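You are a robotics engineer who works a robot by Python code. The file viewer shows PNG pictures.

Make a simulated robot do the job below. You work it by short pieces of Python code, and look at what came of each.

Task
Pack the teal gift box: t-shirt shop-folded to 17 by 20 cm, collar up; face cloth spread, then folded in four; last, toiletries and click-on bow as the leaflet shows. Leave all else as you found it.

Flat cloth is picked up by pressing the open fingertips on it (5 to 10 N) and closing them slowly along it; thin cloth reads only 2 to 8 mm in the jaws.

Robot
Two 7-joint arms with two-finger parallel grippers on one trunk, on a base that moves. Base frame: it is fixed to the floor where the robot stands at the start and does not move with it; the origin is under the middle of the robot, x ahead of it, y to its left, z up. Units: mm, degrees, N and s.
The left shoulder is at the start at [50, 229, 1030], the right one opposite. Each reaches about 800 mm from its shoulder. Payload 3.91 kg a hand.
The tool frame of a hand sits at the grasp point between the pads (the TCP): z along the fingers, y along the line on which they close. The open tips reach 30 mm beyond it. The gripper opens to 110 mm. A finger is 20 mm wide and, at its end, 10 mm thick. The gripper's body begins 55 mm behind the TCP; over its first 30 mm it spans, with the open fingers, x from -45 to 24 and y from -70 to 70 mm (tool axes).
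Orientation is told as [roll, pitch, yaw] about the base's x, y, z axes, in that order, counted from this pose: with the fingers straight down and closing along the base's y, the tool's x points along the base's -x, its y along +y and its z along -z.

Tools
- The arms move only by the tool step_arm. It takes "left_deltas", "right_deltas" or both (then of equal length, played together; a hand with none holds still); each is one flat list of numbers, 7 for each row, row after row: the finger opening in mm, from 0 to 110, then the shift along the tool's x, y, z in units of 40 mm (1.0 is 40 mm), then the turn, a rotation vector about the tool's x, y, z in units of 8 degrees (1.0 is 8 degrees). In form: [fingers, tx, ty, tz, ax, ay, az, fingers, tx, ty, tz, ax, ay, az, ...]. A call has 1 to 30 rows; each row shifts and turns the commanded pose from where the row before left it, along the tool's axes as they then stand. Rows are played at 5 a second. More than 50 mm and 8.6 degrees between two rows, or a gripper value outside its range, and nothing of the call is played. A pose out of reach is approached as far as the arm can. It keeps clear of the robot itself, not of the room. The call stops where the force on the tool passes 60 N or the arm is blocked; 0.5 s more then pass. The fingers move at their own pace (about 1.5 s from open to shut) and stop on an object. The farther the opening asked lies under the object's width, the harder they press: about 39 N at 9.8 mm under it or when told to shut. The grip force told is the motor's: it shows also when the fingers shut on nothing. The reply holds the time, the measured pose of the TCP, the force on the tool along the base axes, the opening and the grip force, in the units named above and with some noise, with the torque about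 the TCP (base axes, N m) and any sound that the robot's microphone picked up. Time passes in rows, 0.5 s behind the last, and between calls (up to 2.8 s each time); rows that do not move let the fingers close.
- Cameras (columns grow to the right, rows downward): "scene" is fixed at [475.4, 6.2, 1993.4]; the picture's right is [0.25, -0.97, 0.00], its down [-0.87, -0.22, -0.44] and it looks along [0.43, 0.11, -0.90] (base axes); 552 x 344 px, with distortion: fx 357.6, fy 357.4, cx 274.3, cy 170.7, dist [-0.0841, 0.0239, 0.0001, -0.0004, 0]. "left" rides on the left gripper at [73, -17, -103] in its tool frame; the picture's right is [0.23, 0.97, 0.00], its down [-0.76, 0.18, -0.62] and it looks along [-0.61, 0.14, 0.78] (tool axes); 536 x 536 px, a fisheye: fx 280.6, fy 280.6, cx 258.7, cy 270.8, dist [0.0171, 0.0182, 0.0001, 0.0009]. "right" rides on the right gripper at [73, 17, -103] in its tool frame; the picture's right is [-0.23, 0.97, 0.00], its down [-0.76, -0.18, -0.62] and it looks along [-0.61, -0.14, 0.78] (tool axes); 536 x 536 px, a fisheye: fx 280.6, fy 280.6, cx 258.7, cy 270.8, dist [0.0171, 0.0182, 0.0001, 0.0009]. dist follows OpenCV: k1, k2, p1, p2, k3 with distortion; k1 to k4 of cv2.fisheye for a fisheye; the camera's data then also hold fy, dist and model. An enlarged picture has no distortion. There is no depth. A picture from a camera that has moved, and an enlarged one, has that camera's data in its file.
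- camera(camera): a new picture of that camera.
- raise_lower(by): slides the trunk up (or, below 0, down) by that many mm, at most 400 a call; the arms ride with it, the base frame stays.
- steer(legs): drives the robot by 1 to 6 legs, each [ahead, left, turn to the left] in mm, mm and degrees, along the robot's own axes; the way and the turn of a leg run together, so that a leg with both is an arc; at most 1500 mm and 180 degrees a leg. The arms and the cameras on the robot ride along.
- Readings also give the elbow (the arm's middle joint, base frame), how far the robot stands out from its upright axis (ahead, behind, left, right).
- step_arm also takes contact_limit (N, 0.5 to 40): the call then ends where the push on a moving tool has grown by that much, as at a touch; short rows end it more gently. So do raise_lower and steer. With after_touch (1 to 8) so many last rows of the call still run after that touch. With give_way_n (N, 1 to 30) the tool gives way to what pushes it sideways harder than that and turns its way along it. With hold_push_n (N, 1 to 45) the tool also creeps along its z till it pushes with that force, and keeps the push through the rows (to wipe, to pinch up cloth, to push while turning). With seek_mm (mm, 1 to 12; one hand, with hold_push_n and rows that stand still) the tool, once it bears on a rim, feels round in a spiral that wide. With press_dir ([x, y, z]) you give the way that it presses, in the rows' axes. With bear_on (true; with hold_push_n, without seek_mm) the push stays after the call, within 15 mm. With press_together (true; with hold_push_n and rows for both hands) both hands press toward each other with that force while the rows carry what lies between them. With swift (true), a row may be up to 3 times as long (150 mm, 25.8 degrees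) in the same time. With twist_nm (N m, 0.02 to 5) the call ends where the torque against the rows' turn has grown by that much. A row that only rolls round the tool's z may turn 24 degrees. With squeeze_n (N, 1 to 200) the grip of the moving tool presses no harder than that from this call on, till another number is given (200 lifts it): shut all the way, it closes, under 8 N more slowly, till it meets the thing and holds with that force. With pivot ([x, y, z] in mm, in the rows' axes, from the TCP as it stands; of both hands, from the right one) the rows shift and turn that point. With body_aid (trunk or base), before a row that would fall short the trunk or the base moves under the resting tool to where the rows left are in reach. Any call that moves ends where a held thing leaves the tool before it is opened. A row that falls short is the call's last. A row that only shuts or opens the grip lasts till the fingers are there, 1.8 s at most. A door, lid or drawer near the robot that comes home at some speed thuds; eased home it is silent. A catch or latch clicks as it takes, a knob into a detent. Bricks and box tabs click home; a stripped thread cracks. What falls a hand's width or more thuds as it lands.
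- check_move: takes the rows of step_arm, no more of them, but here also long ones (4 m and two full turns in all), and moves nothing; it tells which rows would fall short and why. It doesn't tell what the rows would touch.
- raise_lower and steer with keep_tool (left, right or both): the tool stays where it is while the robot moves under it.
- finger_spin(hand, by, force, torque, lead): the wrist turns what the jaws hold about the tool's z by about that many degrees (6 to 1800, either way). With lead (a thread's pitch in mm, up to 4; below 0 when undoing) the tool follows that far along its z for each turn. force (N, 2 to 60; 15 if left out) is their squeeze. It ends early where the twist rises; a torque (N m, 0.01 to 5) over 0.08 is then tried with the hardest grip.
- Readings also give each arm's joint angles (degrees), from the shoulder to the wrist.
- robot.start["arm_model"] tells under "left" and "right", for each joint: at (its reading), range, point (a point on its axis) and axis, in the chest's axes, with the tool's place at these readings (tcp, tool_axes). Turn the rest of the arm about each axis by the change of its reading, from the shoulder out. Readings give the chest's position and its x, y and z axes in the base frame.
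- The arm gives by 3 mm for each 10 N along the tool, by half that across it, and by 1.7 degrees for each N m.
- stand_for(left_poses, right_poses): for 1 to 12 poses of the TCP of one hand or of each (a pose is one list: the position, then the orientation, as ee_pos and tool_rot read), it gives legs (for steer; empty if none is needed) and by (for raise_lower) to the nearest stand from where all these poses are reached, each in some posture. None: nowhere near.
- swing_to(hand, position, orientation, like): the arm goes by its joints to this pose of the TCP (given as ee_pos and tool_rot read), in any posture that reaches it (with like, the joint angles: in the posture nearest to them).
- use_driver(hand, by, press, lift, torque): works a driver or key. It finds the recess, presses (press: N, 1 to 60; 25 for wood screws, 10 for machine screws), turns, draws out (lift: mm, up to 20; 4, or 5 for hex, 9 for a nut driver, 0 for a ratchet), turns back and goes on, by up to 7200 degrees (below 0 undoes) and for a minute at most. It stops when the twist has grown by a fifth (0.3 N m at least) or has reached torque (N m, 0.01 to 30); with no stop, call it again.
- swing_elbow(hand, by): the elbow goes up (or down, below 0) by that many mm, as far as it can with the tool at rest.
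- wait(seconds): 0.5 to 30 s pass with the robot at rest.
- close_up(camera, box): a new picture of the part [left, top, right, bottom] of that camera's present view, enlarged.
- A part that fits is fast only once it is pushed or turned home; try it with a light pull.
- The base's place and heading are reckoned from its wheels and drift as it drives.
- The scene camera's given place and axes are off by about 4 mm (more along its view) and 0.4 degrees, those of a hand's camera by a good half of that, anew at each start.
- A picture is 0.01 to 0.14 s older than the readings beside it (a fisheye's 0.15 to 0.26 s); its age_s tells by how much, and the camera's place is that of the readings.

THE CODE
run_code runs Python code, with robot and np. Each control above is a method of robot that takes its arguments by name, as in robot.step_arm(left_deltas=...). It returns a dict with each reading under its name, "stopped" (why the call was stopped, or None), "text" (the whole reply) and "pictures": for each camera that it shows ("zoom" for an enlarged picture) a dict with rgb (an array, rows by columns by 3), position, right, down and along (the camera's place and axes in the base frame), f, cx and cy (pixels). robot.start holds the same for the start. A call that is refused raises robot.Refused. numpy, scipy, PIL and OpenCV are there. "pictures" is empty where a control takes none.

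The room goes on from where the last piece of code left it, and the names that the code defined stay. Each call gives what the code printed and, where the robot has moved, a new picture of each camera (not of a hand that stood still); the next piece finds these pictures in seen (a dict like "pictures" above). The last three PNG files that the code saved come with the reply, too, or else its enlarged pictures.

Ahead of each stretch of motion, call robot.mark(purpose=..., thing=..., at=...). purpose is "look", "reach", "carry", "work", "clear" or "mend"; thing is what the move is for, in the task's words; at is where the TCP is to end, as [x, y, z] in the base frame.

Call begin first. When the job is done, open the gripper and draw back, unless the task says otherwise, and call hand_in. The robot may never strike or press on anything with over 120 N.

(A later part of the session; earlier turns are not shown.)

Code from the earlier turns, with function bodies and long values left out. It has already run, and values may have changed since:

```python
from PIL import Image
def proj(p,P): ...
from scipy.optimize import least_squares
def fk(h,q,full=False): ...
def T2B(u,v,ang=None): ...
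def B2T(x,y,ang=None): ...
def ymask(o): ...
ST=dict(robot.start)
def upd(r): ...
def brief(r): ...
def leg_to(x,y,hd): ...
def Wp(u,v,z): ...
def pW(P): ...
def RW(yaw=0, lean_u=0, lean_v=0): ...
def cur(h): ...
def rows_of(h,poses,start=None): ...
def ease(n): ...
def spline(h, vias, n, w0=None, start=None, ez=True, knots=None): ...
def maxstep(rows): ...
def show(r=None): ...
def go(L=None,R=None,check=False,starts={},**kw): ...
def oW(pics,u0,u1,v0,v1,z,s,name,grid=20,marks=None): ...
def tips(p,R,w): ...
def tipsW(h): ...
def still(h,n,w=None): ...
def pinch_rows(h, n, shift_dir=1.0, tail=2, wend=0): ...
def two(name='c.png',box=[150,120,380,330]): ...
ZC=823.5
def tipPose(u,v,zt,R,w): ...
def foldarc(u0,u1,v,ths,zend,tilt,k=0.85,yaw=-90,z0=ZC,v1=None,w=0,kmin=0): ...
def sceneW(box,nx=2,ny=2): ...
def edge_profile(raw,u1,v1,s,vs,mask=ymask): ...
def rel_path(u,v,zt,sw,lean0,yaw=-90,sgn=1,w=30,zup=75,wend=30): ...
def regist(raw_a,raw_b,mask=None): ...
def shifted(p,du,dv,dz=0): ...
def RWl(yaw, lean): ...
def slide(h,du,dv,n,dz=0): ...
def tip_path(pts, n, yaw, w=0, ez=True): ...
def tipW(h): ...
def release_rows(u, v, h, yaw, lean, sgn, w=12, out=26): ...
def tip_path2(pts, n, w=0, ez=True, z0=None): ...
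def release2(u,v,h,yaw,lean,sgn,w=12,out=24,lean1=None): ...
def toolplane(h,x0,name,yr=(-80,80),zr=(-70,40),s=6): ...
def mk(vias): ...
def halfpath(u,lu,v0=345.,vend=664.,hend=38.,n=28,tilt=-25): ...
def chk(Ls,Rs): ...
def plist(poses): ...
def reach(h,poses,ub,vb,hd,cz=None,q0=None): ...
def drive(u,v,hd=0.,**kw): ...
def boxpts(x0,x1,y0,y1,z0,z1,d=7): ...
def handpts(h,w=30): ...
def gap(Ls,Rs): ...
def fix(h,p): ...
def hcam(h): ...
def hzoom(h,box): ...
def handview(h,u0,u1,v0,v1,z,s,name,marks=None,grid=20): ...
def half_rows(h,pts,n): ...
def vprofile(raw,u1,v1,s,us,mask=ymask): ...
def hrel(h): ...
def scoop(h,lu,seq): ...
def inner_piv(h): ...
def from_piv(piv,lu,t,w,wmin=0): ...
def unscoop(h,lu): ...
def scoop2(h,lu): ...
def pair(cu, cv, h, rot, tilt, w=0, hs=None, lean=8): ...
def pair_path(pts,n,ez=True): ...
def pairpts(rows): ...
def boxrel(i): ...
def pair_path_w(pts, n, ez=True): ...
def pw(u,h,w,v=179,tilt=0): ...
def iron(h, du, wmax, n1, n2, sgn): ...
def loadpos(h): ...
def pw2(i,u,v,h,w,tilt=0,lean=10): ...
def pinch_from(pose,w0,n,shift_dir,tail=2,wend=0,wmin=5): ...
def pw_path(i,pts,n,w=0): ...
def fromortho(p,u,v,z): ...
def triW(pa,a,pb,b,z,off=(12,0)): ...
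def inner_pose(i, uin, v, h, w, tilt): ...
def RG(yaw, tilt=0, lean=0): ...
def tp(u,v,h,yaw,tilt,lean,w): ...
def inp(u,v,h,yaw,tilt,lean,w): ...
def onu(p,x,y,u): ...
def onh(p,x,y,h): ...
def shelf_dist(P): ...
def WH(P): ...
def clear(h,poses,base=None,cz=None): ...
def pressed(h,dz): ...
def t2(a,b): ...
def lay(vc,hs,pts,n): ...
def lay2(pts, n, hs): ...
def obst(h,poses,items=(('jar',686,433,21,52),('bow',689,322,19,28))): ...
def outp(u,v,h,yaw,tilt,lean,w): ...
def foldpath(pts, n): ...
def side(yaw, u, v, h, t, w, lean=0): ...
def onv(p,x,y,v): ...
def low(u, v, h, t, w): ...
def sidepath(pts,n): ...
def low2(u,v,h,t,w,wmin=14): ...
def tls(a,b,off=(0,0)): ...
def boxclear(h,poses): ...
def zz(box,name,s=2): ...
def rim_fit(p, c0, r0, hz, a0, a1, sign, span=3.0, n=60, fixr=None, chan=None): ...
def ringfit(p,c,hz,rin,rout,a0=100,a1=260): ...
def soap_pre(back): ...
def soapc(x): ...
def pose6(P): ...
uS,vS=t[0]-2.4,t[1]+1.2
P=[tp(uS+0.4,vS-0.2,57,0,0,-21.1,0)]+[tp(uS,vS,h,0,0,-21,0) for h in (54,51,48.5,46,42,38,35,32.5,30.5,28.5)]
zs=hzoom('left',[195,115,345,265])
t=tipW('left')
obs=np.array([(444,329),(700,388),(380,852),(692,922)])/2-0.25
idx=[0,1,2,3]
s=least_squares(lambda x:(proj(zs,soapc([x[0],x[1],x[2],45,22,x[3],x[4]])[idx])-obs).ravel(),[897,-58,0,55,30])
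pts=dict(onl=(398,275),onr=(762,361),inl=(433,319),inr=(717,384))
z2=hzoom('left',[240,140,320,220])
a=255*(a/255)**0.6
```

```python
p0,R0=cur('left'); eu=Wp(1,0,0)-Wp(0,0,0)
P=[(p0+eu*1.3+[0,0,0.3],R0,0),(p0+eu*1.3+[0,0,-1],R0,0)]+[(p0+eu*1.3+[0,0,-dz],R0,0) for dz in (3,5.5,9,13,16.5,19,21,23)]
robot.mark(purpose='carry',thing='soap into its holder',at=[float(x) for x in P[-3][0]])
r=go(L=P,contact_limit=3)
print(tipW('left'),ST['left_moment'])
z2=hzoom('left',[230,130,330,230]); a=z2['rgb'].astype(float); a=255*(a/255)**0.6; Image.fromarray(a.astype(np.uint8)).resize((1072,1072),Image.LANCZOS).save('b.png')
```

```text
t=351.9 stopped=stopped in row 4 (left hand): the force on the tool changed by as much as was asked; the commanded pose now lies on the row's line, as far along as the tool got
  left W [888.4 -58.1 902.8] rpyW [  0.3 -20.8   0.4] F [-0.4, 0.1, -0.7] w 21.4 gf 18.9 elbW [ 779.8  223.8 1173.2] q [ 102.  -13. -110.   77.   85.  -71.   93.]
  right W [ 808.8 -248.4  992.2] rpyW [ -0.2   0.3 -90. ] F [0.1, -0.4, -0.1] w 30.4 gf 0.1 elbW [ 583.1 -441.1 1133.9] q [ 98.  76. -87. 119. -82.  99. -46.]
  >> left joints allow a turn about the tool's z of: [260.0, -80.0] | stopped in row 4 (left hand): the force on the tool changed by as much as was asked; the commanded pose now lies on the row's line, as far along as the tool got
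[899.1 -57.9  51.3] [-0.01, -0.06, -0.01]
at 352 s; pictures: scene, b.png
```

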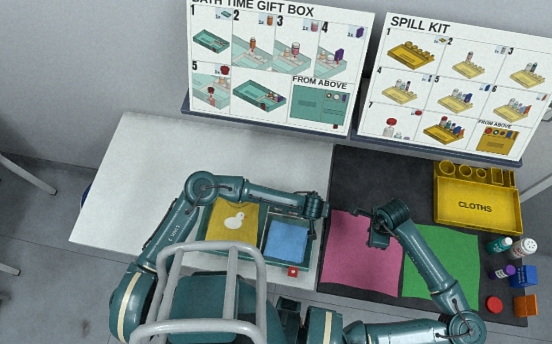

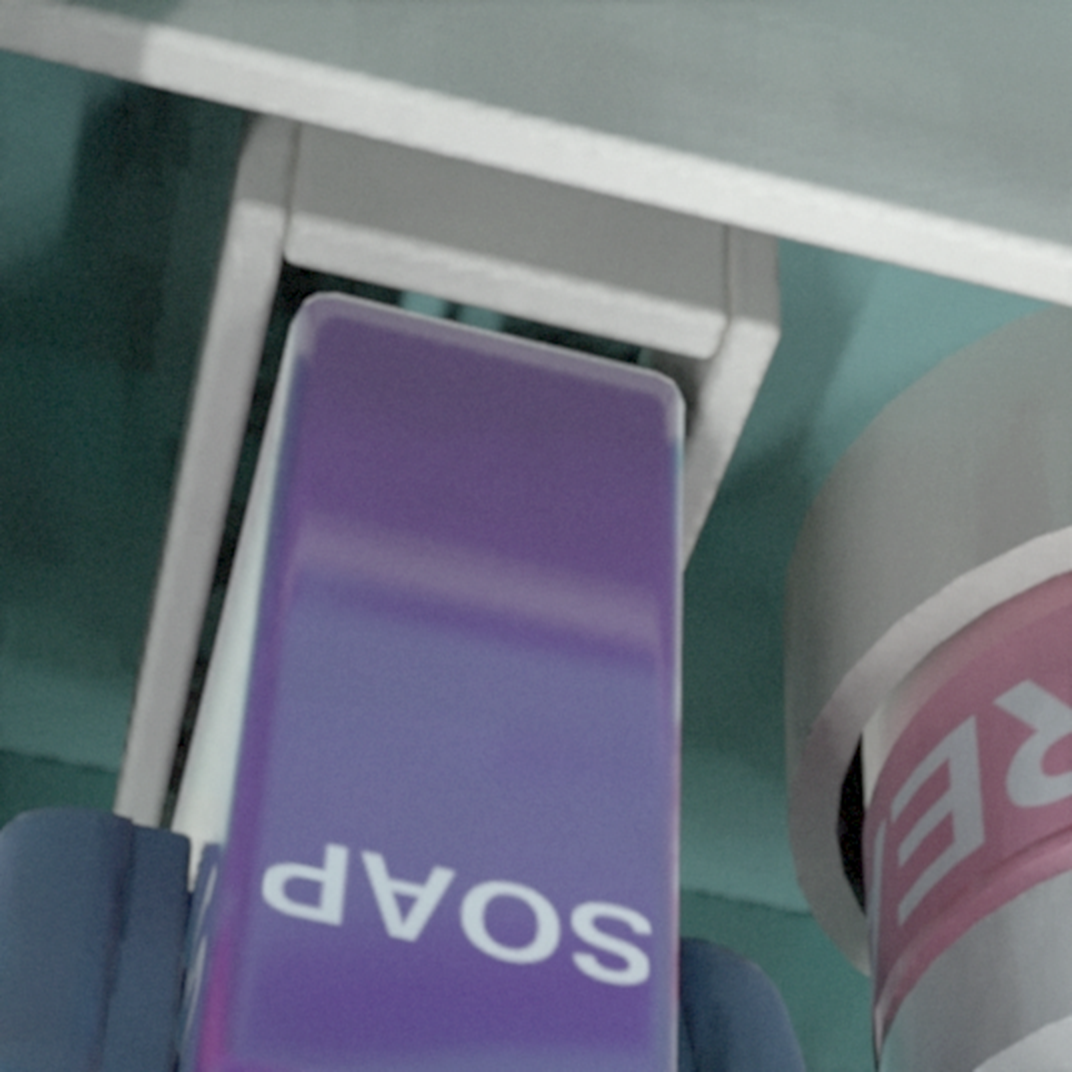

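```python
r=upd(robot.wait(seconds=0.6)); print(r['text'][:900]); F0=np.array(r['left_mean force']); M0=np.array(r['left_moment'])
p0,R0=cur('left')
P=[(p0+[0,0,-0.9],R0,0)]+[(p0+[0,0,-1.8],R0,0)]*4
r=go(L=P)
F1=np.array(r['left_mean force']); M1=np.array(r['left_moment']); print(F0,M0,F1,M1,tipW('left'))
z2=hzoom('left',[230,130,330,230]); a=z2['rgb'].astype(float); a=255*(a/255)**0.6; Image.fromarray(a.astype(np.uint8)).resize((1072,1072),Image.LANCZOS).save('b.png')
```

```text
time_s: 352.6
left_ee_pos: [890.4, -1.3, 902.9]
left_tool_rot: [0.3, -20.8, 4.0]
left_ft_force: [-0.4, 0.3, -0.6]
left_mean force: [-0.39, 0.18, -0.84]
left_moment: [-0.02, -0.06, -0.01]
left_gripper_width: 21.4
left_finger_force: 19.3
left_joint angles: [101.7, -13.4, -110.0, 77.3, 84.9, -71.1, 93.2]
left_elbow: [764.0, 273.0, 1173.2]
right_ee_pos: [823.0, -196.4, 992.3]
right_tool_rot: [-0.2, 0.3, -86.3]
right_ft_force: [0.0, -0.3, 0.0]
right_mean force: [0.06, -0.29, -0.08]
right_moment: [0.04, 0.02, 0.01]
right_gripper_width: 30.4
right_finger_force: 0.1
right_joint angles: [98.2, 76.2, -86.8, 119.3, -82.4, 98.7, -45.9]
right_elbow: [610.0, -403.1, 1133.9]
trunk travel left (down, up): [-339.0, 164.0]
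robot x, y, heading: [432.0, 113.9, 3.9]
stands out: [470.0, 300.0, 300.0, 590.0]
chest position: [431.5, 110.8, 1119.5]
chest axes: [[0.9976, 0.0688, 0.0], [-0.0688, 0.9976, 0.0], [0.0
t=353.6 stopped=None
  left W [888.6 -57.6 901.1] rpyW [  0.3 -20.8   0.4] F [-0.4, 0.2, -1.0] w 21.4 gf 18.9 elbW [ 779.7  223.7 1172.1] q [ 102.  -13. -110.   77.   85.  -71.   93.]
  right W [ 808.8 -248.4  992.2] rpyW [ -0.2   0.3 -90. ] F [0.1, -0.5, -0.1] w 30.4 gf 0.0 elbW [ 583.1 -441.1 1133.9] q [ 98.  76. -87. 119. -82.  99. -46.]
  >> left joints allow a turn about the tool's z of: [260.0, -80.0]
[-0.4  0.2 -0.8] [-0.  -0.1 -0. ] [-0.2  0.2 -0.9] [-0.  -0.1 -0. ] [899.3 -57.4  49.6]
at 354 s; pictures: scene, b.png
```

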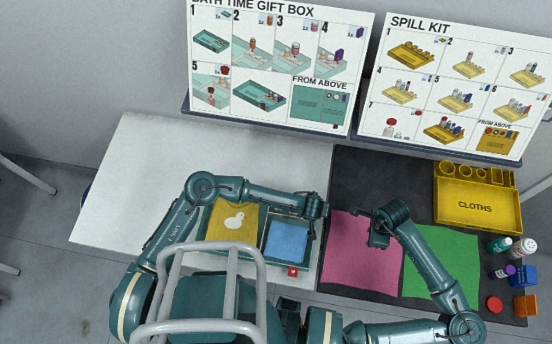

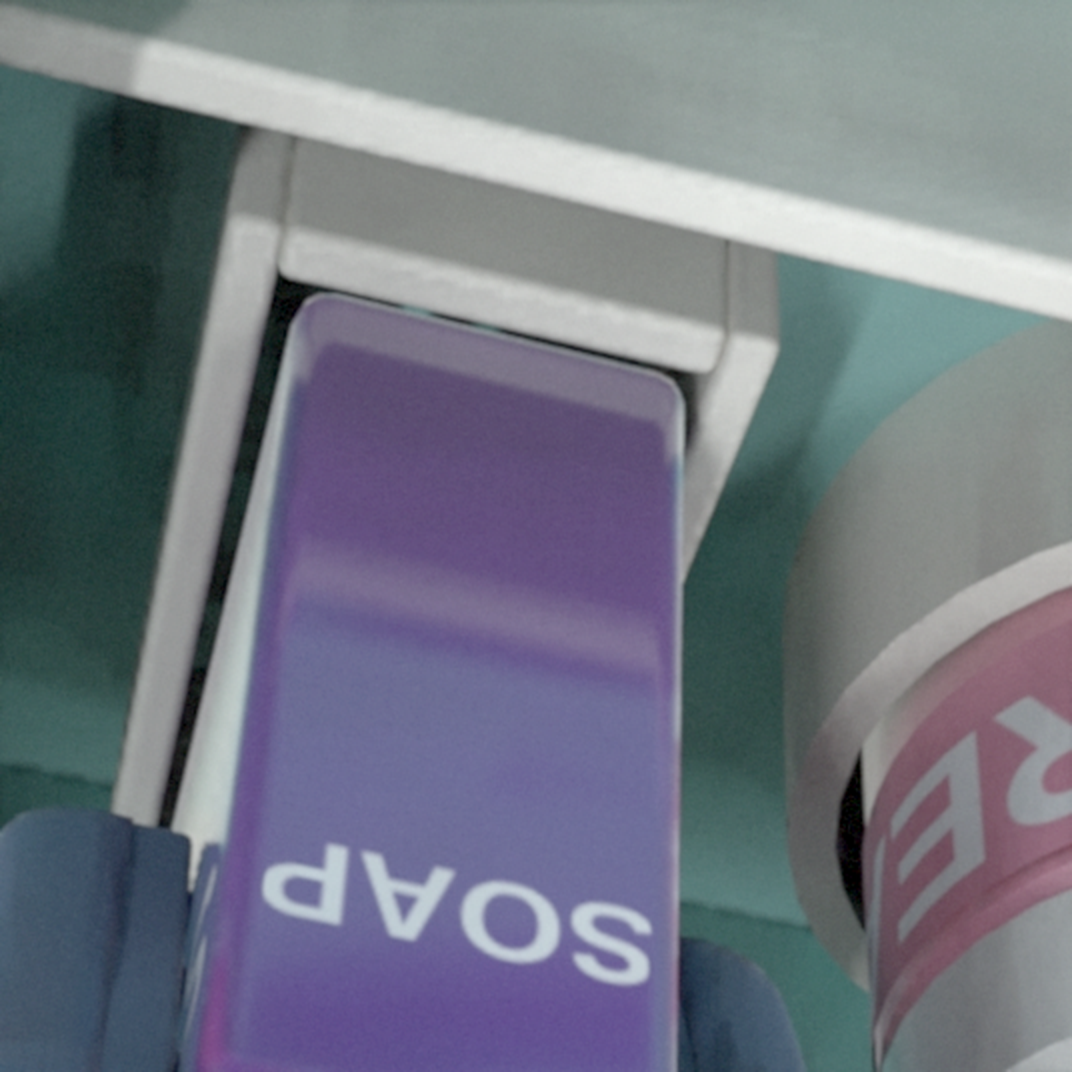

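```python
p0,R0=cur('left')
P=[(p0+[0,0,-dz],R0,0) for dz in (2,5,8.5,12,15,17,19,20.5,22)]
robot.mark(purpose='carry',thing='soap into its holder',at=[float(x) for x in P[-3][0]])
r=go(L=P,contact_limit=4)
print(tipW('left'),ST['left_moment'])
z2=hzoom('left',[195,135,345,285]); a=z2['rgb'].astype(float); a=255*(a/255)**0.6; Image.fromarray(a.astype(np.uint8)).resize((1072,1072),Image.LANCZOS).save('b.png')
```

```text
t=355.9 stopped=stopped in row 9 (left hand): the force on the tool changed by as much as was asked; the commanded pose now lies on the row's line, as far along as the tool got
  left W [888.8 -57.8 882.9] rpyW [  0.3 -20.8   0.4] F [0.4, 0.0, 0.7] w 21.4 gf 18.3 elbW [ 780.7  221.7 1159.9] q [  99.  -14. -111.   77.   83.  -70.   94.]
  right W [ 808.7 -248.4  992.2] rpyW [ -0.2   0.3 -90. ] F [0.0, -0.6, -0.1] w 30.4 gf 0.0 elbW [ 583.1 -441.1 1133.9] q [ 98.  76. -87. 119. -82.  99. -46.]
  >> left joints allow a turn about the tool's z of: [260.0, -80.0] | stopped in row 9 (left hand): the force on the tool changed by as much as was asked; the commanded pose now lies on the row's line, as far along as the tool got
[899.5 -57.6  31.4] [-0.01, 0.06, 0.0]
at 356 s; pictures: scene, left, b.png
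```

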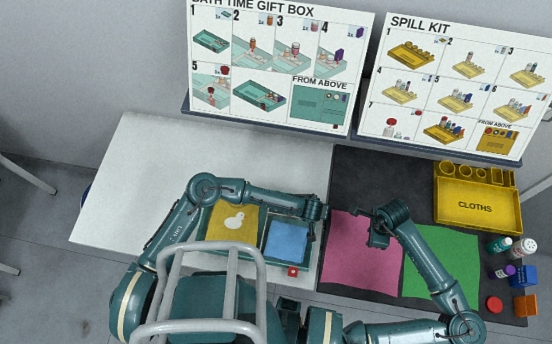

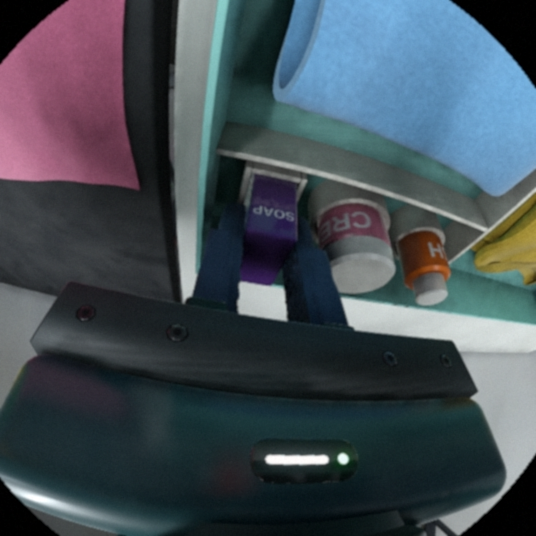

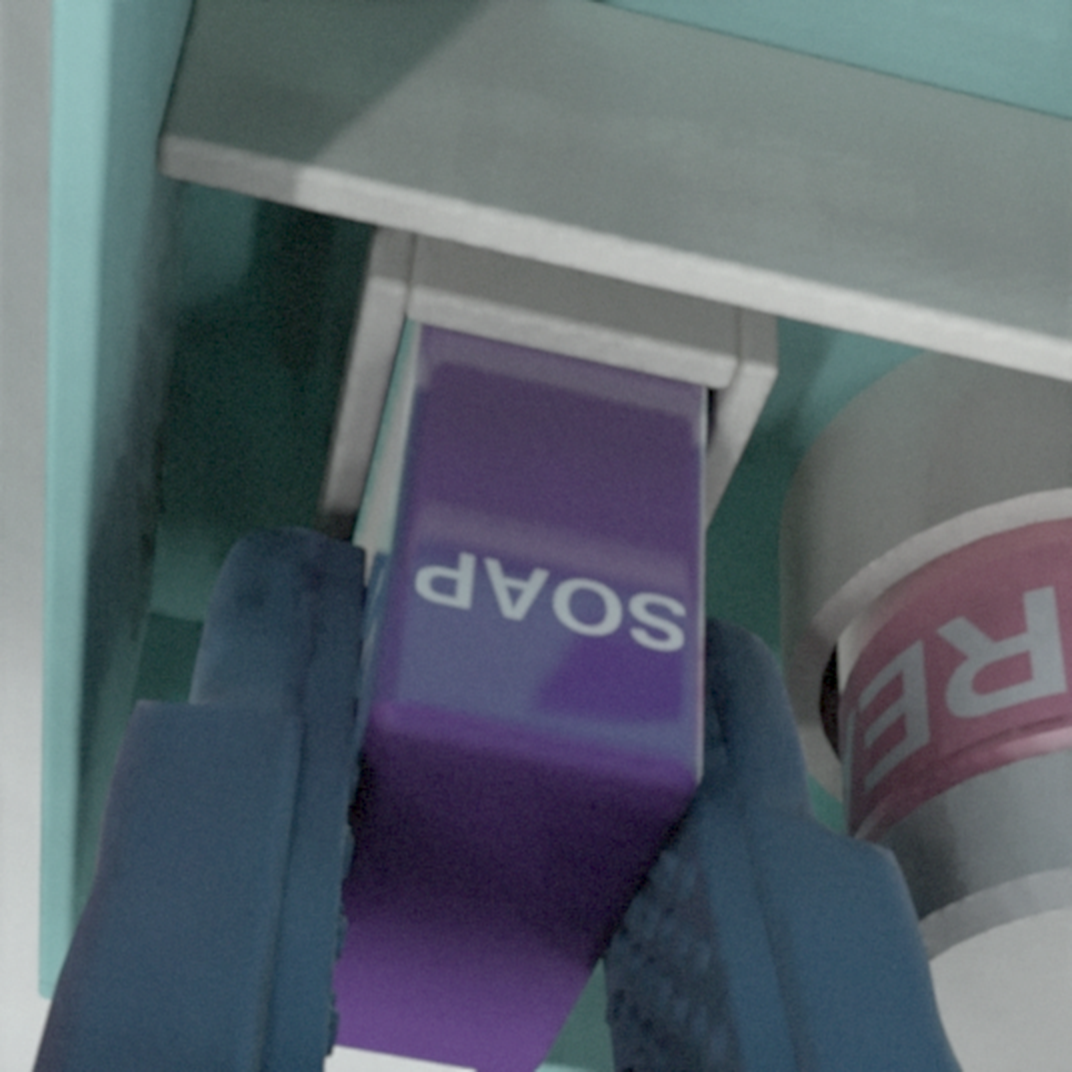

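```python
p0,R0=cur('left'); t=tipW('left')
up=[(p0+[0,0,dz],R0,27) for dz in (3,12,26)]
YB=-60
vias=[tp(t[0]-3,t[1]+1,82,0,0,-20,29),tp(880,-10,108,-8,0,-17,40),tp(815,170,112,-35,0,-8,52),tp(763,322,85,YB,0,0,56)]
PL=up+spline('left',vias,16,w0=27,start=up[-1][:2])
print(clear('left',PL)); print([np.round(WH(p+R[:,2]*30)).tolist()+[round(w)] for p,R,w in PL])
print(gap(PL,still('right',len(PL))))
go(L=PL,check=True);
zz([120,200,300,344],'a.png',2)
```

```text
(np.float64(0.0), [141, 138, 133, 127, 121, 117, 118, 121, 125, 130, 134, 139, 144, 149, 155, 161, 166, 170, 173])
[[899.0, -58.0, 34.0, 27], [899.0, -58.0, 43.0, 27], [899.0, -58.0, 57.0, 27], [898.0, -57.0, 71.0, 28], [895.0, -55.0, 86.0, 30], [889.0, -38.0, 100.0, 35], [880.0, -10.0, 108.0, 40], [870.0, 17.0, 109.0, 42], [859.0, 48.0, 111.0, 44], [847.0, 81.0, 111.0, 46], [835.0, 116.0, 112.0, 48], [822.0, 150.0, 112.0, 51], [810.0, 183.0, 112.0, 52], [799.0, 215.0, 109.0, 53], [789.0, 244.0, 104.0, 54], [780.0, 270.0, 98.0, 55], [773.0, 293.0, 93.0, 55], [767.0, 310.0, 88.0, 56], [763.0, 322.0, 85.0, 56]]
[ 40.  39.  33.  33.  37.  57.  78. 103. 134. 168. 205. 242. 278. 312.
 344. 373. 393. 409. 419.]
{'left_deltas': array([36.5,  5.5])}
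every row is in reach
at 356 s; pictures: scene, a.png
```

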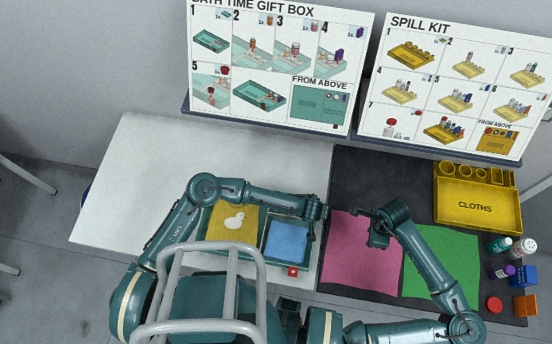

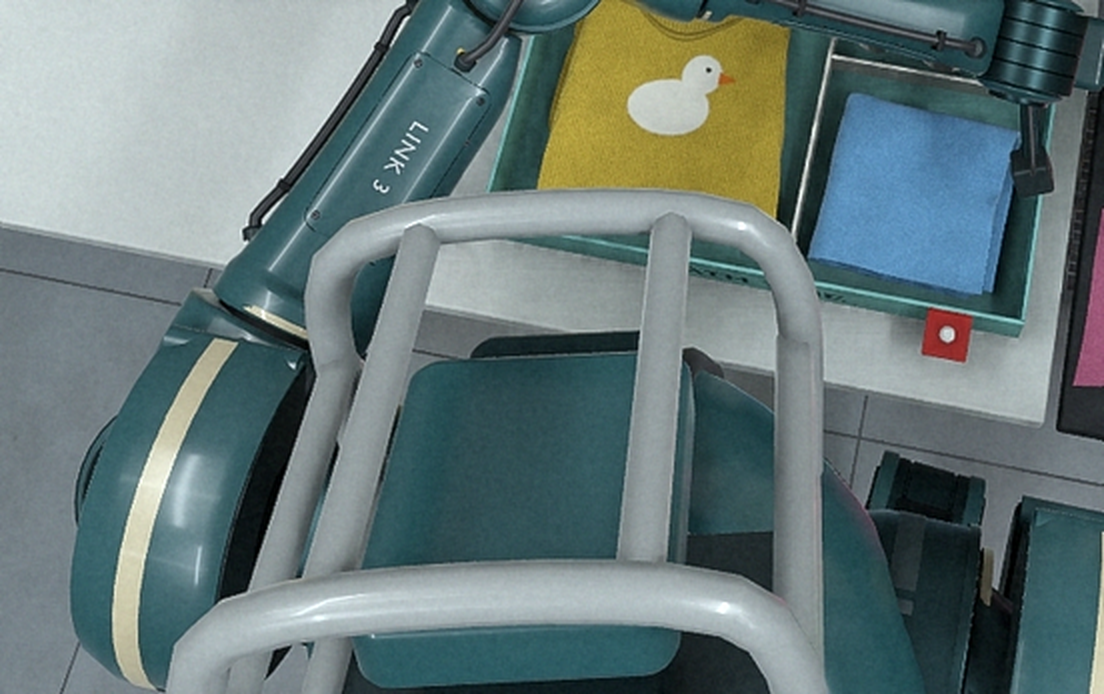

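```python
robot.mark(purpose='clear',thing='soap',at=[float(x) for x in up[-1][0]])
r=go(L=[(p0,R0,27)])
robot.mark(purpose='reach',thing='bow',at=[float(x) for x in tp(688,322,85,YB,0,0,56)[0]])
r=go(L=PL)
x,y,hd=ST['robot x, y, heading']
r=upd(robot.steer(legs=[[-75,0,0]])); show(r); print(B2T(*ST['robot x, y, heading'][:2]),tipW('left'))
z=hzoom('left',[170,110,360,300]); Image.fromarray(z['rgb']).resize((1072,1072),Image.LANCZOS).save('b.png')
zz([245,180,335,285],'c.png',2)
```

```text
t=356.5 stopped=None
  left W [888.7 -57.9 882.8] rpyW [  0.3 -20.8   0.4] F [0.0, -0.1, 0.6] w 27.4 gf 0.0 elbW [ 780.7  221.7 1159.9] q [  99.  -14. -111.   77.   83.  -70.   94.]
  right W [ 808.8 -248.4  992.3] rpyW [ -0.2   0.3 -90. ] F [0.0, -0.6, 0.0] w 30.4 gf 0.1 elbW [ 583.1 -441.1 1133.9] q [ 98.  76. -87. 119. -82.  99. -46.]
  >> left joints allow a turn about the tool's z of: [260.0, -80.0]
t=361.1 stopped=None
  left W [763.9 322.6 937.4] rpyW [ -0.   -0.2 -60.2] F [0.2, -0.1, -0.5] w 56.8 gf 0.0 elbW [ 624.8  587.4 1160.1] q [ 109.   66. -109.  134.   94.  -83.    6.]
  right W [ 808.7 -248.4  992.3] rpyW [ -0.2   0.3 -90. ] F [-0.1, -0.4, 0.0] w 30.4 gf 0.0 elbW [ 583.1 -441.1 1133.9] q [ 98.  76. -87. 119. -82.  99. -46.]
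  >> left joints allow a turn about the tool's z of: [170.0, -160.0]
t=362.0 stopped=None
  left W [683.9 322.1 939.5] rpyW [ -0.   -0.2 -60.1] F [-0.7, 0.4, -0.3] w 56.8 gf 0.1 elbW [ 546.5  587.4 1159.9] q [ 109.   66. -109.  133.   95.  -83.    6.]
  right W [ 729.1 -248.3  993.6] rpyW [  0.1   0.3 -89.9] F [-0.7, -1.0, 0.6] w 30.4 gf 0.0 elbW [ 506.1 -442.2 1134.2] q [ 98.  76. -87. 119. -82.  99. -46.]
(np.float64(360.80071114267474), np.float64(85.90516188763165)) [683.9 322.   86. ]
at 362 s; pictures: scene, right, left, b.png, c.png
```

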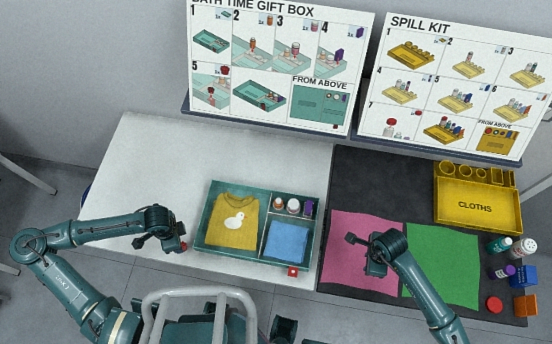

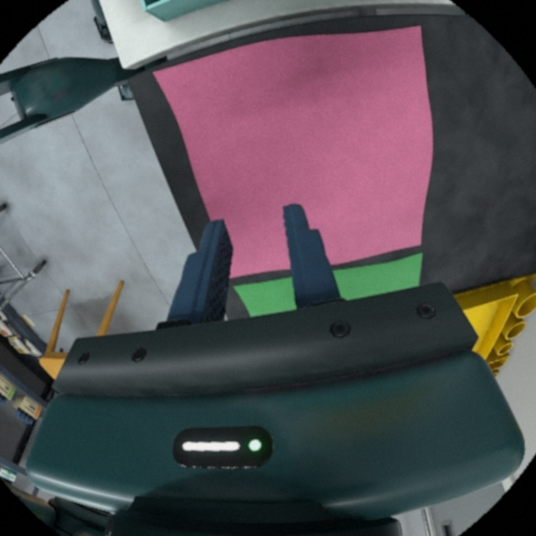

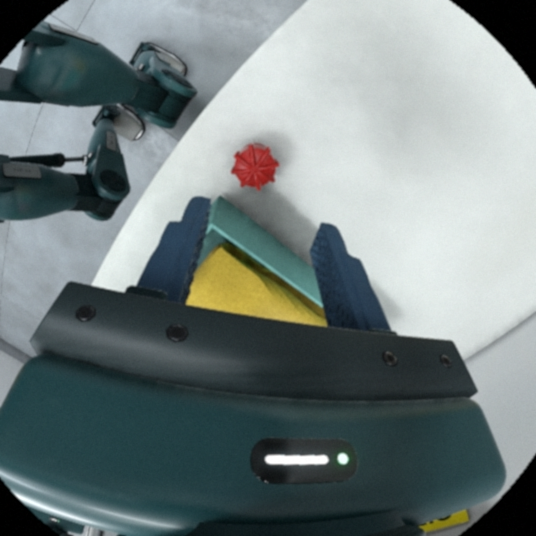

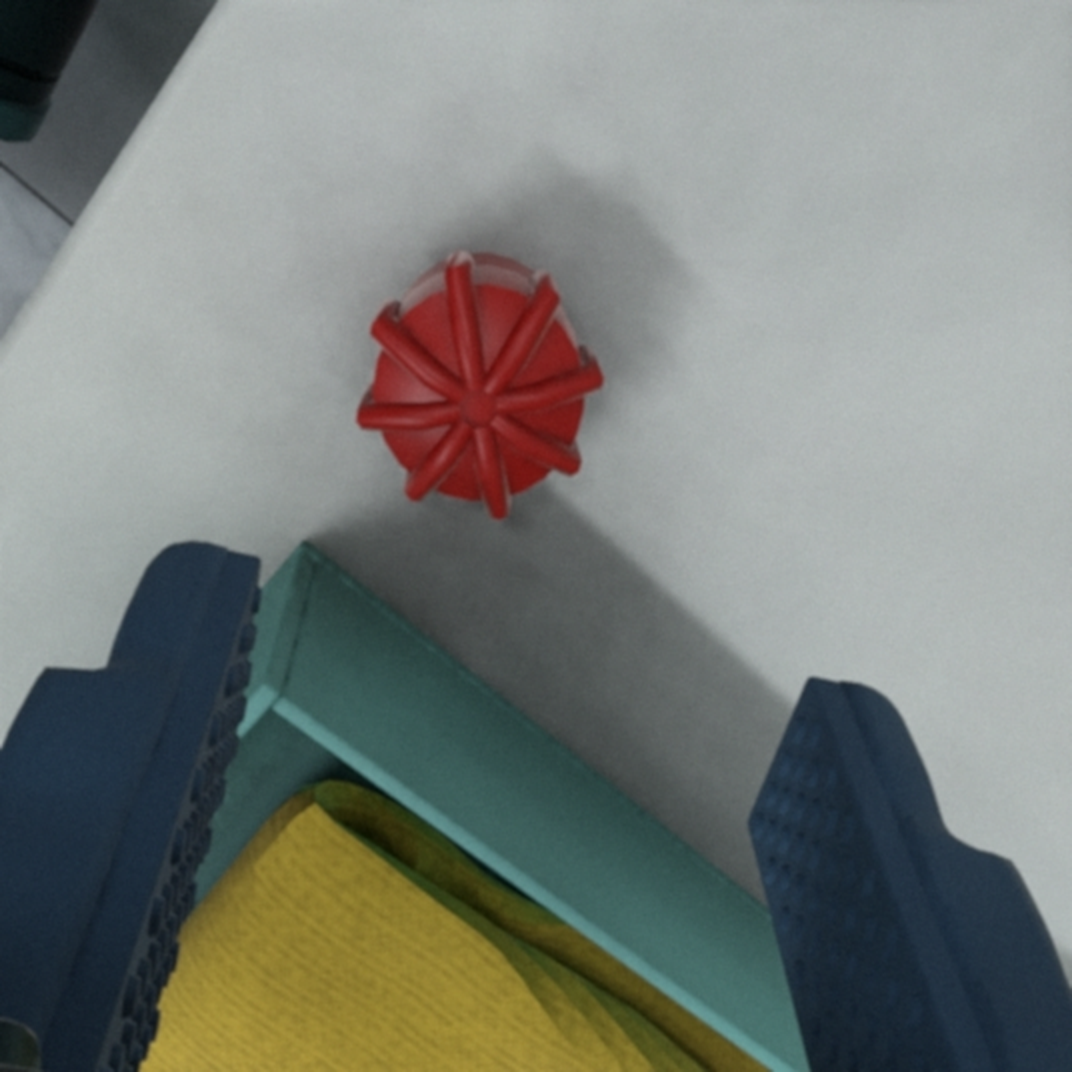

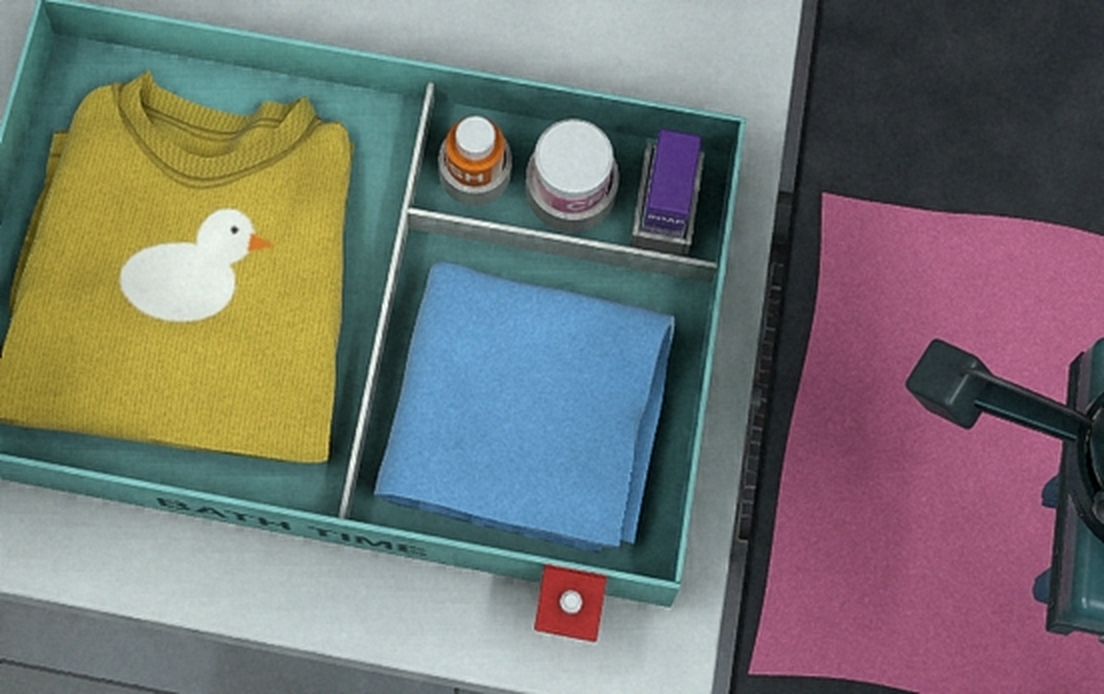

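```python
zb=hzoom('left',[220,130,292,202]); Image.fromarray(zb['rgb']).resize((1072,1072),Image.LANCZOS).save('b.png')
zsb=zz([168,232,200,262],'c.png',2)
print(pW(zb['position'])-[0,0,ZC])
```

```text
[631.1 375.9 218.6]
at 362 s; pictures: b.png, c.png
```

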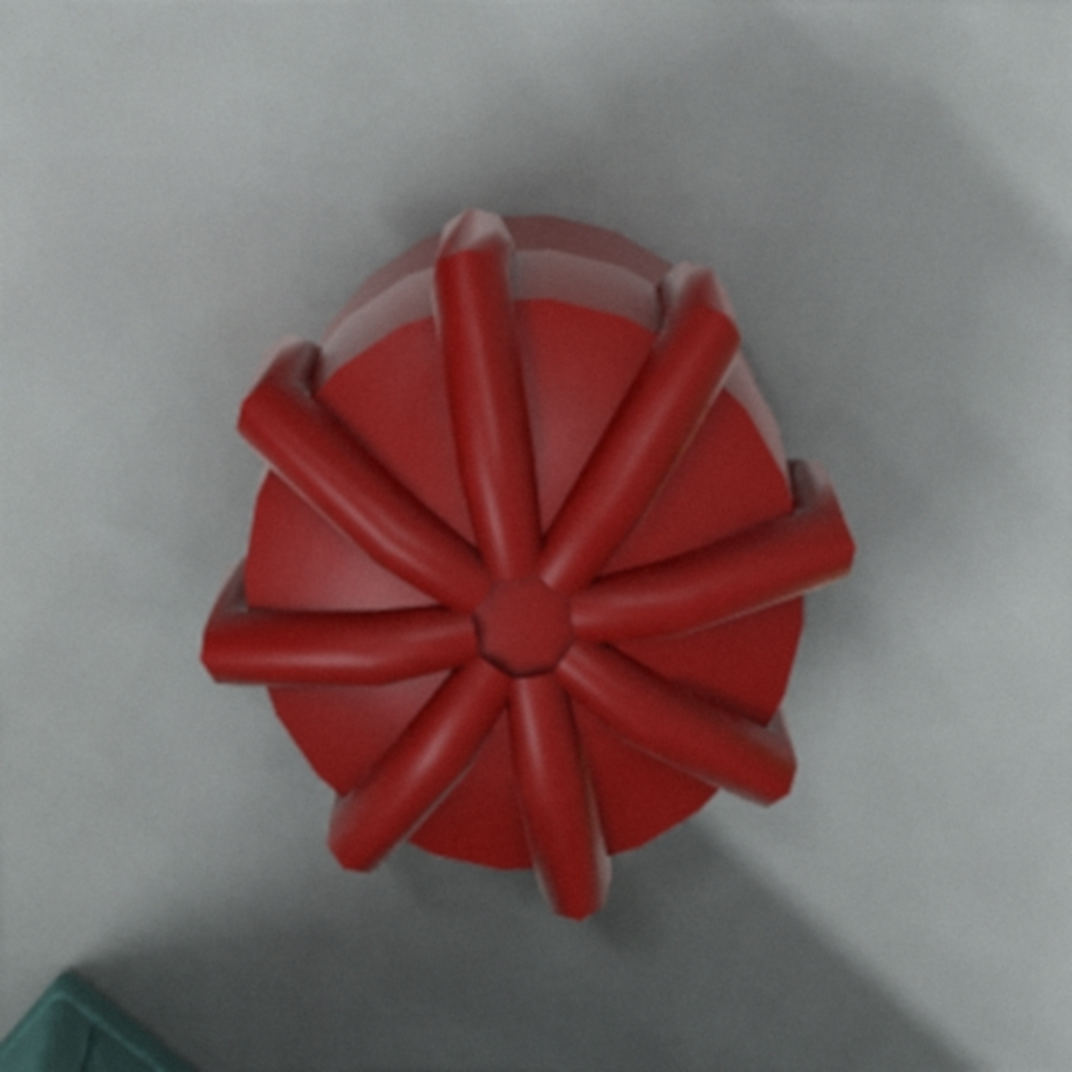

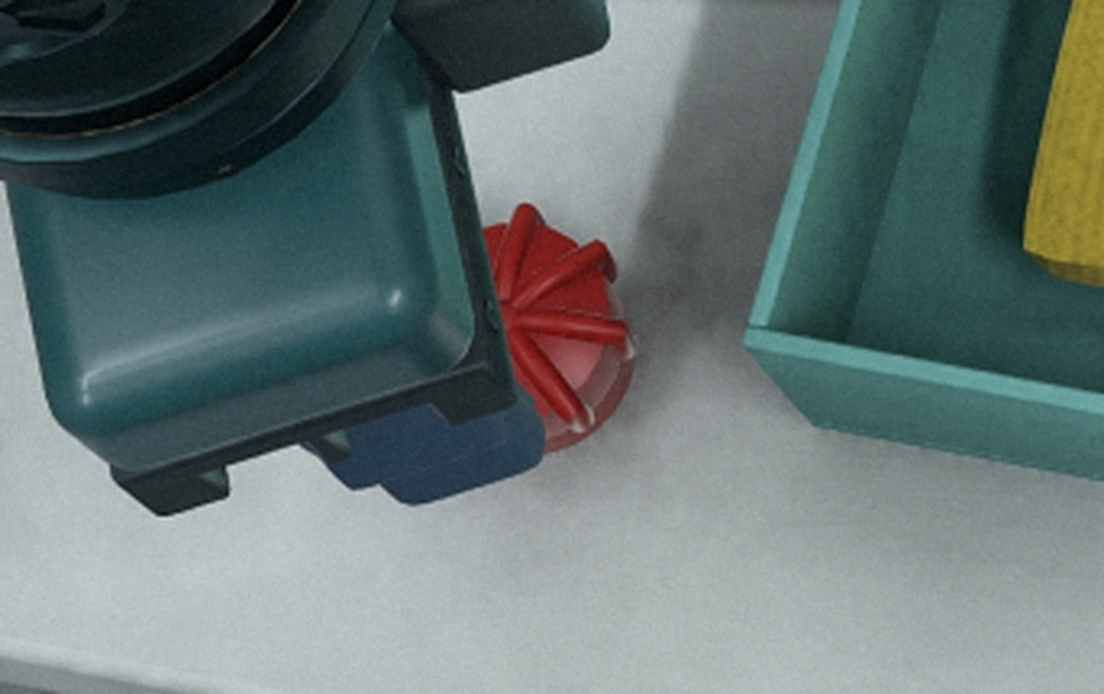

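```python
def circ(p,pts,hz):
    Q=np.array([onh(p,x/2-.25,y/2-.25,hz)[:2] for x,y in pts]); s=least_squares(lambda c:np.hypot(*(Q-c[:2]).T)-c[2],[*Q.mean(0),15]); return s.x,Q
ribs=[(474,250),(728,318),(852,545),(788,790),(578,918),(345,868),(203,657),(242,405)]
top=[(330,378),(400,332),(540,300),(640,318),(790,500),(803,620),(680,812),(500,869),(410,841),(300,750),(247,560)]
low=[(325,343),(380,296),(430,268),(530,249),(600,259),(655,283),(760,402)]
foot=[(345,310),(400,262),(530,215),(620,232),(665,258)]
for hz in (14,17,20,23):
    c,Q=circ(zb,ribs,hz); a=np.degrees(np.arctan2(*(Q-c[:2]).T[::-1])); print(hz,'ribs',np.round(c,1),np.round(a%45,1),'top',np.round(circ(zb,top,hz)[0],1))
for hz in (6,9,12): print(hz,'low',np.round(circ(zb,low,hz)[0],1))
for hz in (-2.5,0,2): print(hz,'foot',np.round(circ(zb,foot,hz)[0],1), np.round(onh(zb,530/2,215/2,hz),1))
for hz in (24,27,30): print(hz,'knob',np.round(onh(zb,523/2-.25,628/2-.25,hz),1))
z=hzoom('left',[170,110,360,300])
print('box corner foot',[np.round(onh(z,306/2,542/2,h),1) for h in (-2.5,0,2)],'top',[np.round(onh(z,266/2,686/2,h),1) for h in (43,45.5,48)])
```

```text
14 ribs [674.4 325.4  18.5] [5.9 6.8 8.1 8.1 7.4 8.1 7.3 8.3] top [674.1 325.8  15.6]
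17 ribs [673.7 326.2  18.2] [5.9 6.8 8.1 8.1 7.4 8.1 7.3 8.3] top [673.5 326.5  15.3]
20 ribs [673.1 326.9  18. ] [5.9 6.8 8.1 8.1 7.4 8.1 7.3 8.3] top [672.8 327.2  15.1]
23 ribs [672.5 327.7  17.7] [5.9 6.8 8.1 8.1 7.4 8.1 7.3 8.3] top [672.2 328.   14.9]
6 low [673.3 326.7  14.9]
9 low [672.7 327.4  14.7]
12 low [672.1 328.1  14.5]
-2.5 foot [673.3 327.3  14.2] [663.5 337.5  -2.5]
0 foot [672.9 327.8  14.1] [663.1 338.    0. ]
2 foot [672.5 328.2  13.9] [662.8 338.3   2. ]
24 knob [673.1 326.9  24. ]
27 knob [672.4 327.7  27. ]
30 knob [671.8 328.4  30. ]
box corner foot [array([672.6, 283.7,  -2.5]), array([672.2, 284.7,   0. ]), array([671.8, 285.6,   2. ])] top [array([673.5, 281.3,  43. ]), array([672.9, 282.6,  45.5]), array([672.3, 284. ,  48. ])]
at 362 s; pictures: 1001_zoom.png
```

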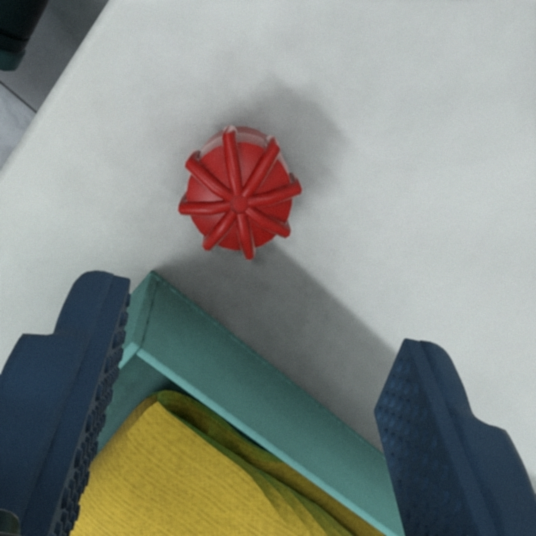

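```python
G=tp(672.9,327.6,3.5,YB,0,0,50)
P=spline('left',[tp(673.5,327.3,38,YB,0,0,53),G],8)
print(reach('left',P,*B2T(*ST['robot x, y, heading'][:2]),0.3)[0])
robot.mark(purpose='reach',thing='bow',at=[float(x) for x in G[0]])
r=go(L=P)
print(tipW('left'))
zb=hzoom('left',[195,150,335,290]); Image.fromarray(zb['rgb']).resize((1072,1072),Image.LANCZOS).save('b.png')
```

```text
0.0007829078925807301
t=364.2 stopped=None
  left W [675.2 327.6 855.4] rpyW [ -0.3  -0.1 -60.1] F [0.0, 0.1, -0.2] w 50.8 gf 0.0 elbW [ 549.7  588.1 1128.2] q [  97.   66. -115.  133.   79.  -74.    8.]
  right W [ 731.5 -248.3  992.4] rpyW [ -0.2   0.3 -89.9] F [0.0, -0.9, -0.1] w 30.4 gf 0.0 elbW [ 506.2 -441.  1134. ] q [ 98.  76. -87. 119. -82.  99. -46.]
  >> left joints allow a turn about the tool's z of: [180.0, -160.0]
[675.1 327.5   1.9]
at 364 s; pictures: scene, left, b.png
```

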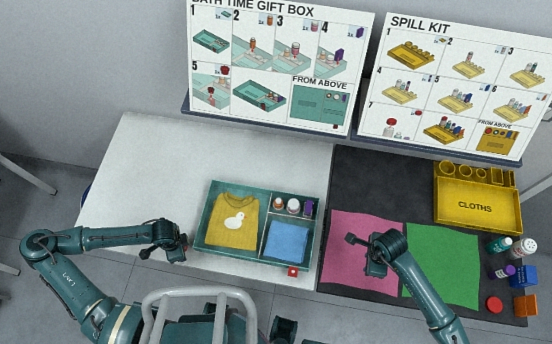

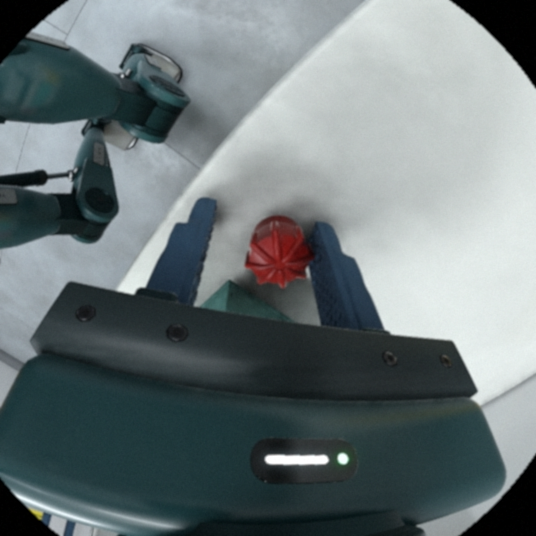

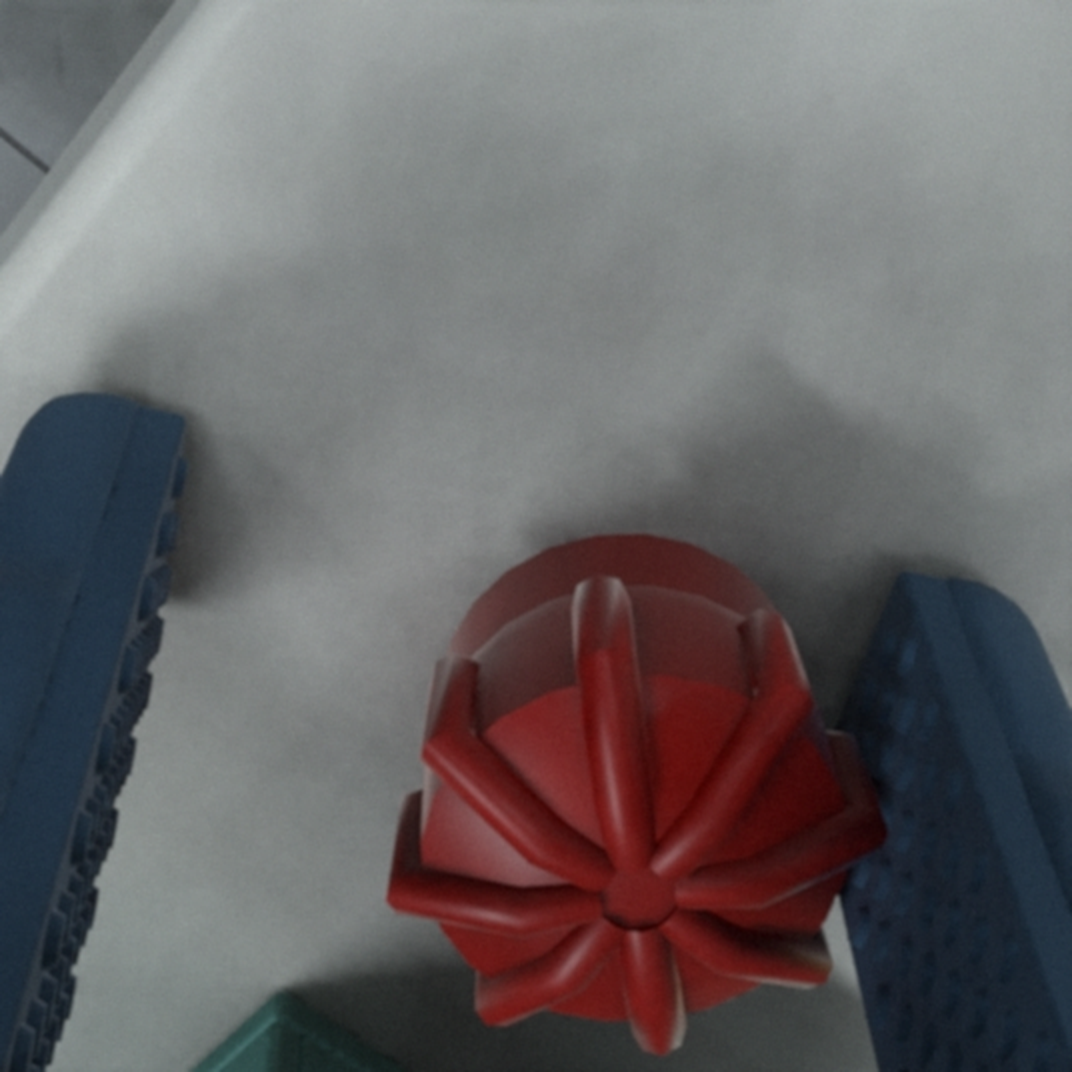

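```python
zb=hzoom('left',[232,203,326,297]); Image.fromarray(zb['rgb']).resize((1072,1072),Image.LANCZOS).save('b.png')
zq=hzoom('left',[195,150,335,290])
ribs2=[(606,648),(808,692),(886,830),(828,972),(660,1050),(482,1012),(389,897),(424,750)]
foot2=[(455,638),(480,598),(540,554),(630,533),(700,548),(765,600)]
top2=[(482,735),(530,702),(578,685),(655,675),(700,682),(750,702),(428,812),(422,860),(445,935),(560,1014),(610,1021),(720,1003),(835,905)]
p_,R_=cur('left')
for hz in (14,17,20,23):
    c,Q=circ(zq,ribs2,hz); a=np.degrees(np.arctan2(*(Q-c[:2]).T[::-1])); print(hz,'ribs',np.round(c,1),np.round(a%45,1),'top',np.round(circ(zq,top2,hz)[0],1), np.round(R_.T@(Wp(c[0],c[1],ZC+hz)-p_),1))
for hz in (-2.5,0,2): print(hz,'foot',np.round(circ(zq,foot2,hz)[0],1))
print('box corner foot',[np.round(onh(zq,284/2,988/2,h),1) for h in (-2.5,0,2)])
for q in [(10,-25.4,30),(10,25.4,30),(-10,25.4,30)]: print(q,np.round(proj(zq,p_+R_@np.array(q))*2))
```

```text
14 ribs [692.3 322.6  19. ] [ 7.   6.1  8.   9.2  6.8  5.   7.8 10.1] top [692.  322.8  16.2] [-12.7  12.4  17.9]
17 ribs [690.5 324.1  18.6] [ 7.   6.1  8.   9.2  6.8  5.   7.8 10.1] top [690.2 324.3  15.8] [-10.6  11.6  14.9]
20 ribs [688.8 325.5  18.1] [ 7.   6.1  8.   9.2  6.8  5.   7.8 10.1] top [688.5 325.7  15.4] [-8.5 10.8 11.9]
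23 ribs [687.1 327.   17.6] [ 7.   6.1  8.   9.2  6.8  5.   7.8 10.1] top [686.8 327.2  15. ] [-6.4 10.   8.9]
-2.5 foot [688.1 326.   13.9]
0 foot [686.9 327.   13.7]
2 foot [685.9 327.8  13.5]
box corner foot [array([688.7, 283. ,  -2.5]), array([687.5, 284.8,   0. ]), array([686.5, 286.2,   2. ])]
(10, -25.4, 30) [200. 414.]
(10, 25.4, 30) [876. 561.]
(-10, 25.4, 30) [790. 777.]
at 364 s; pictures: b.png
```

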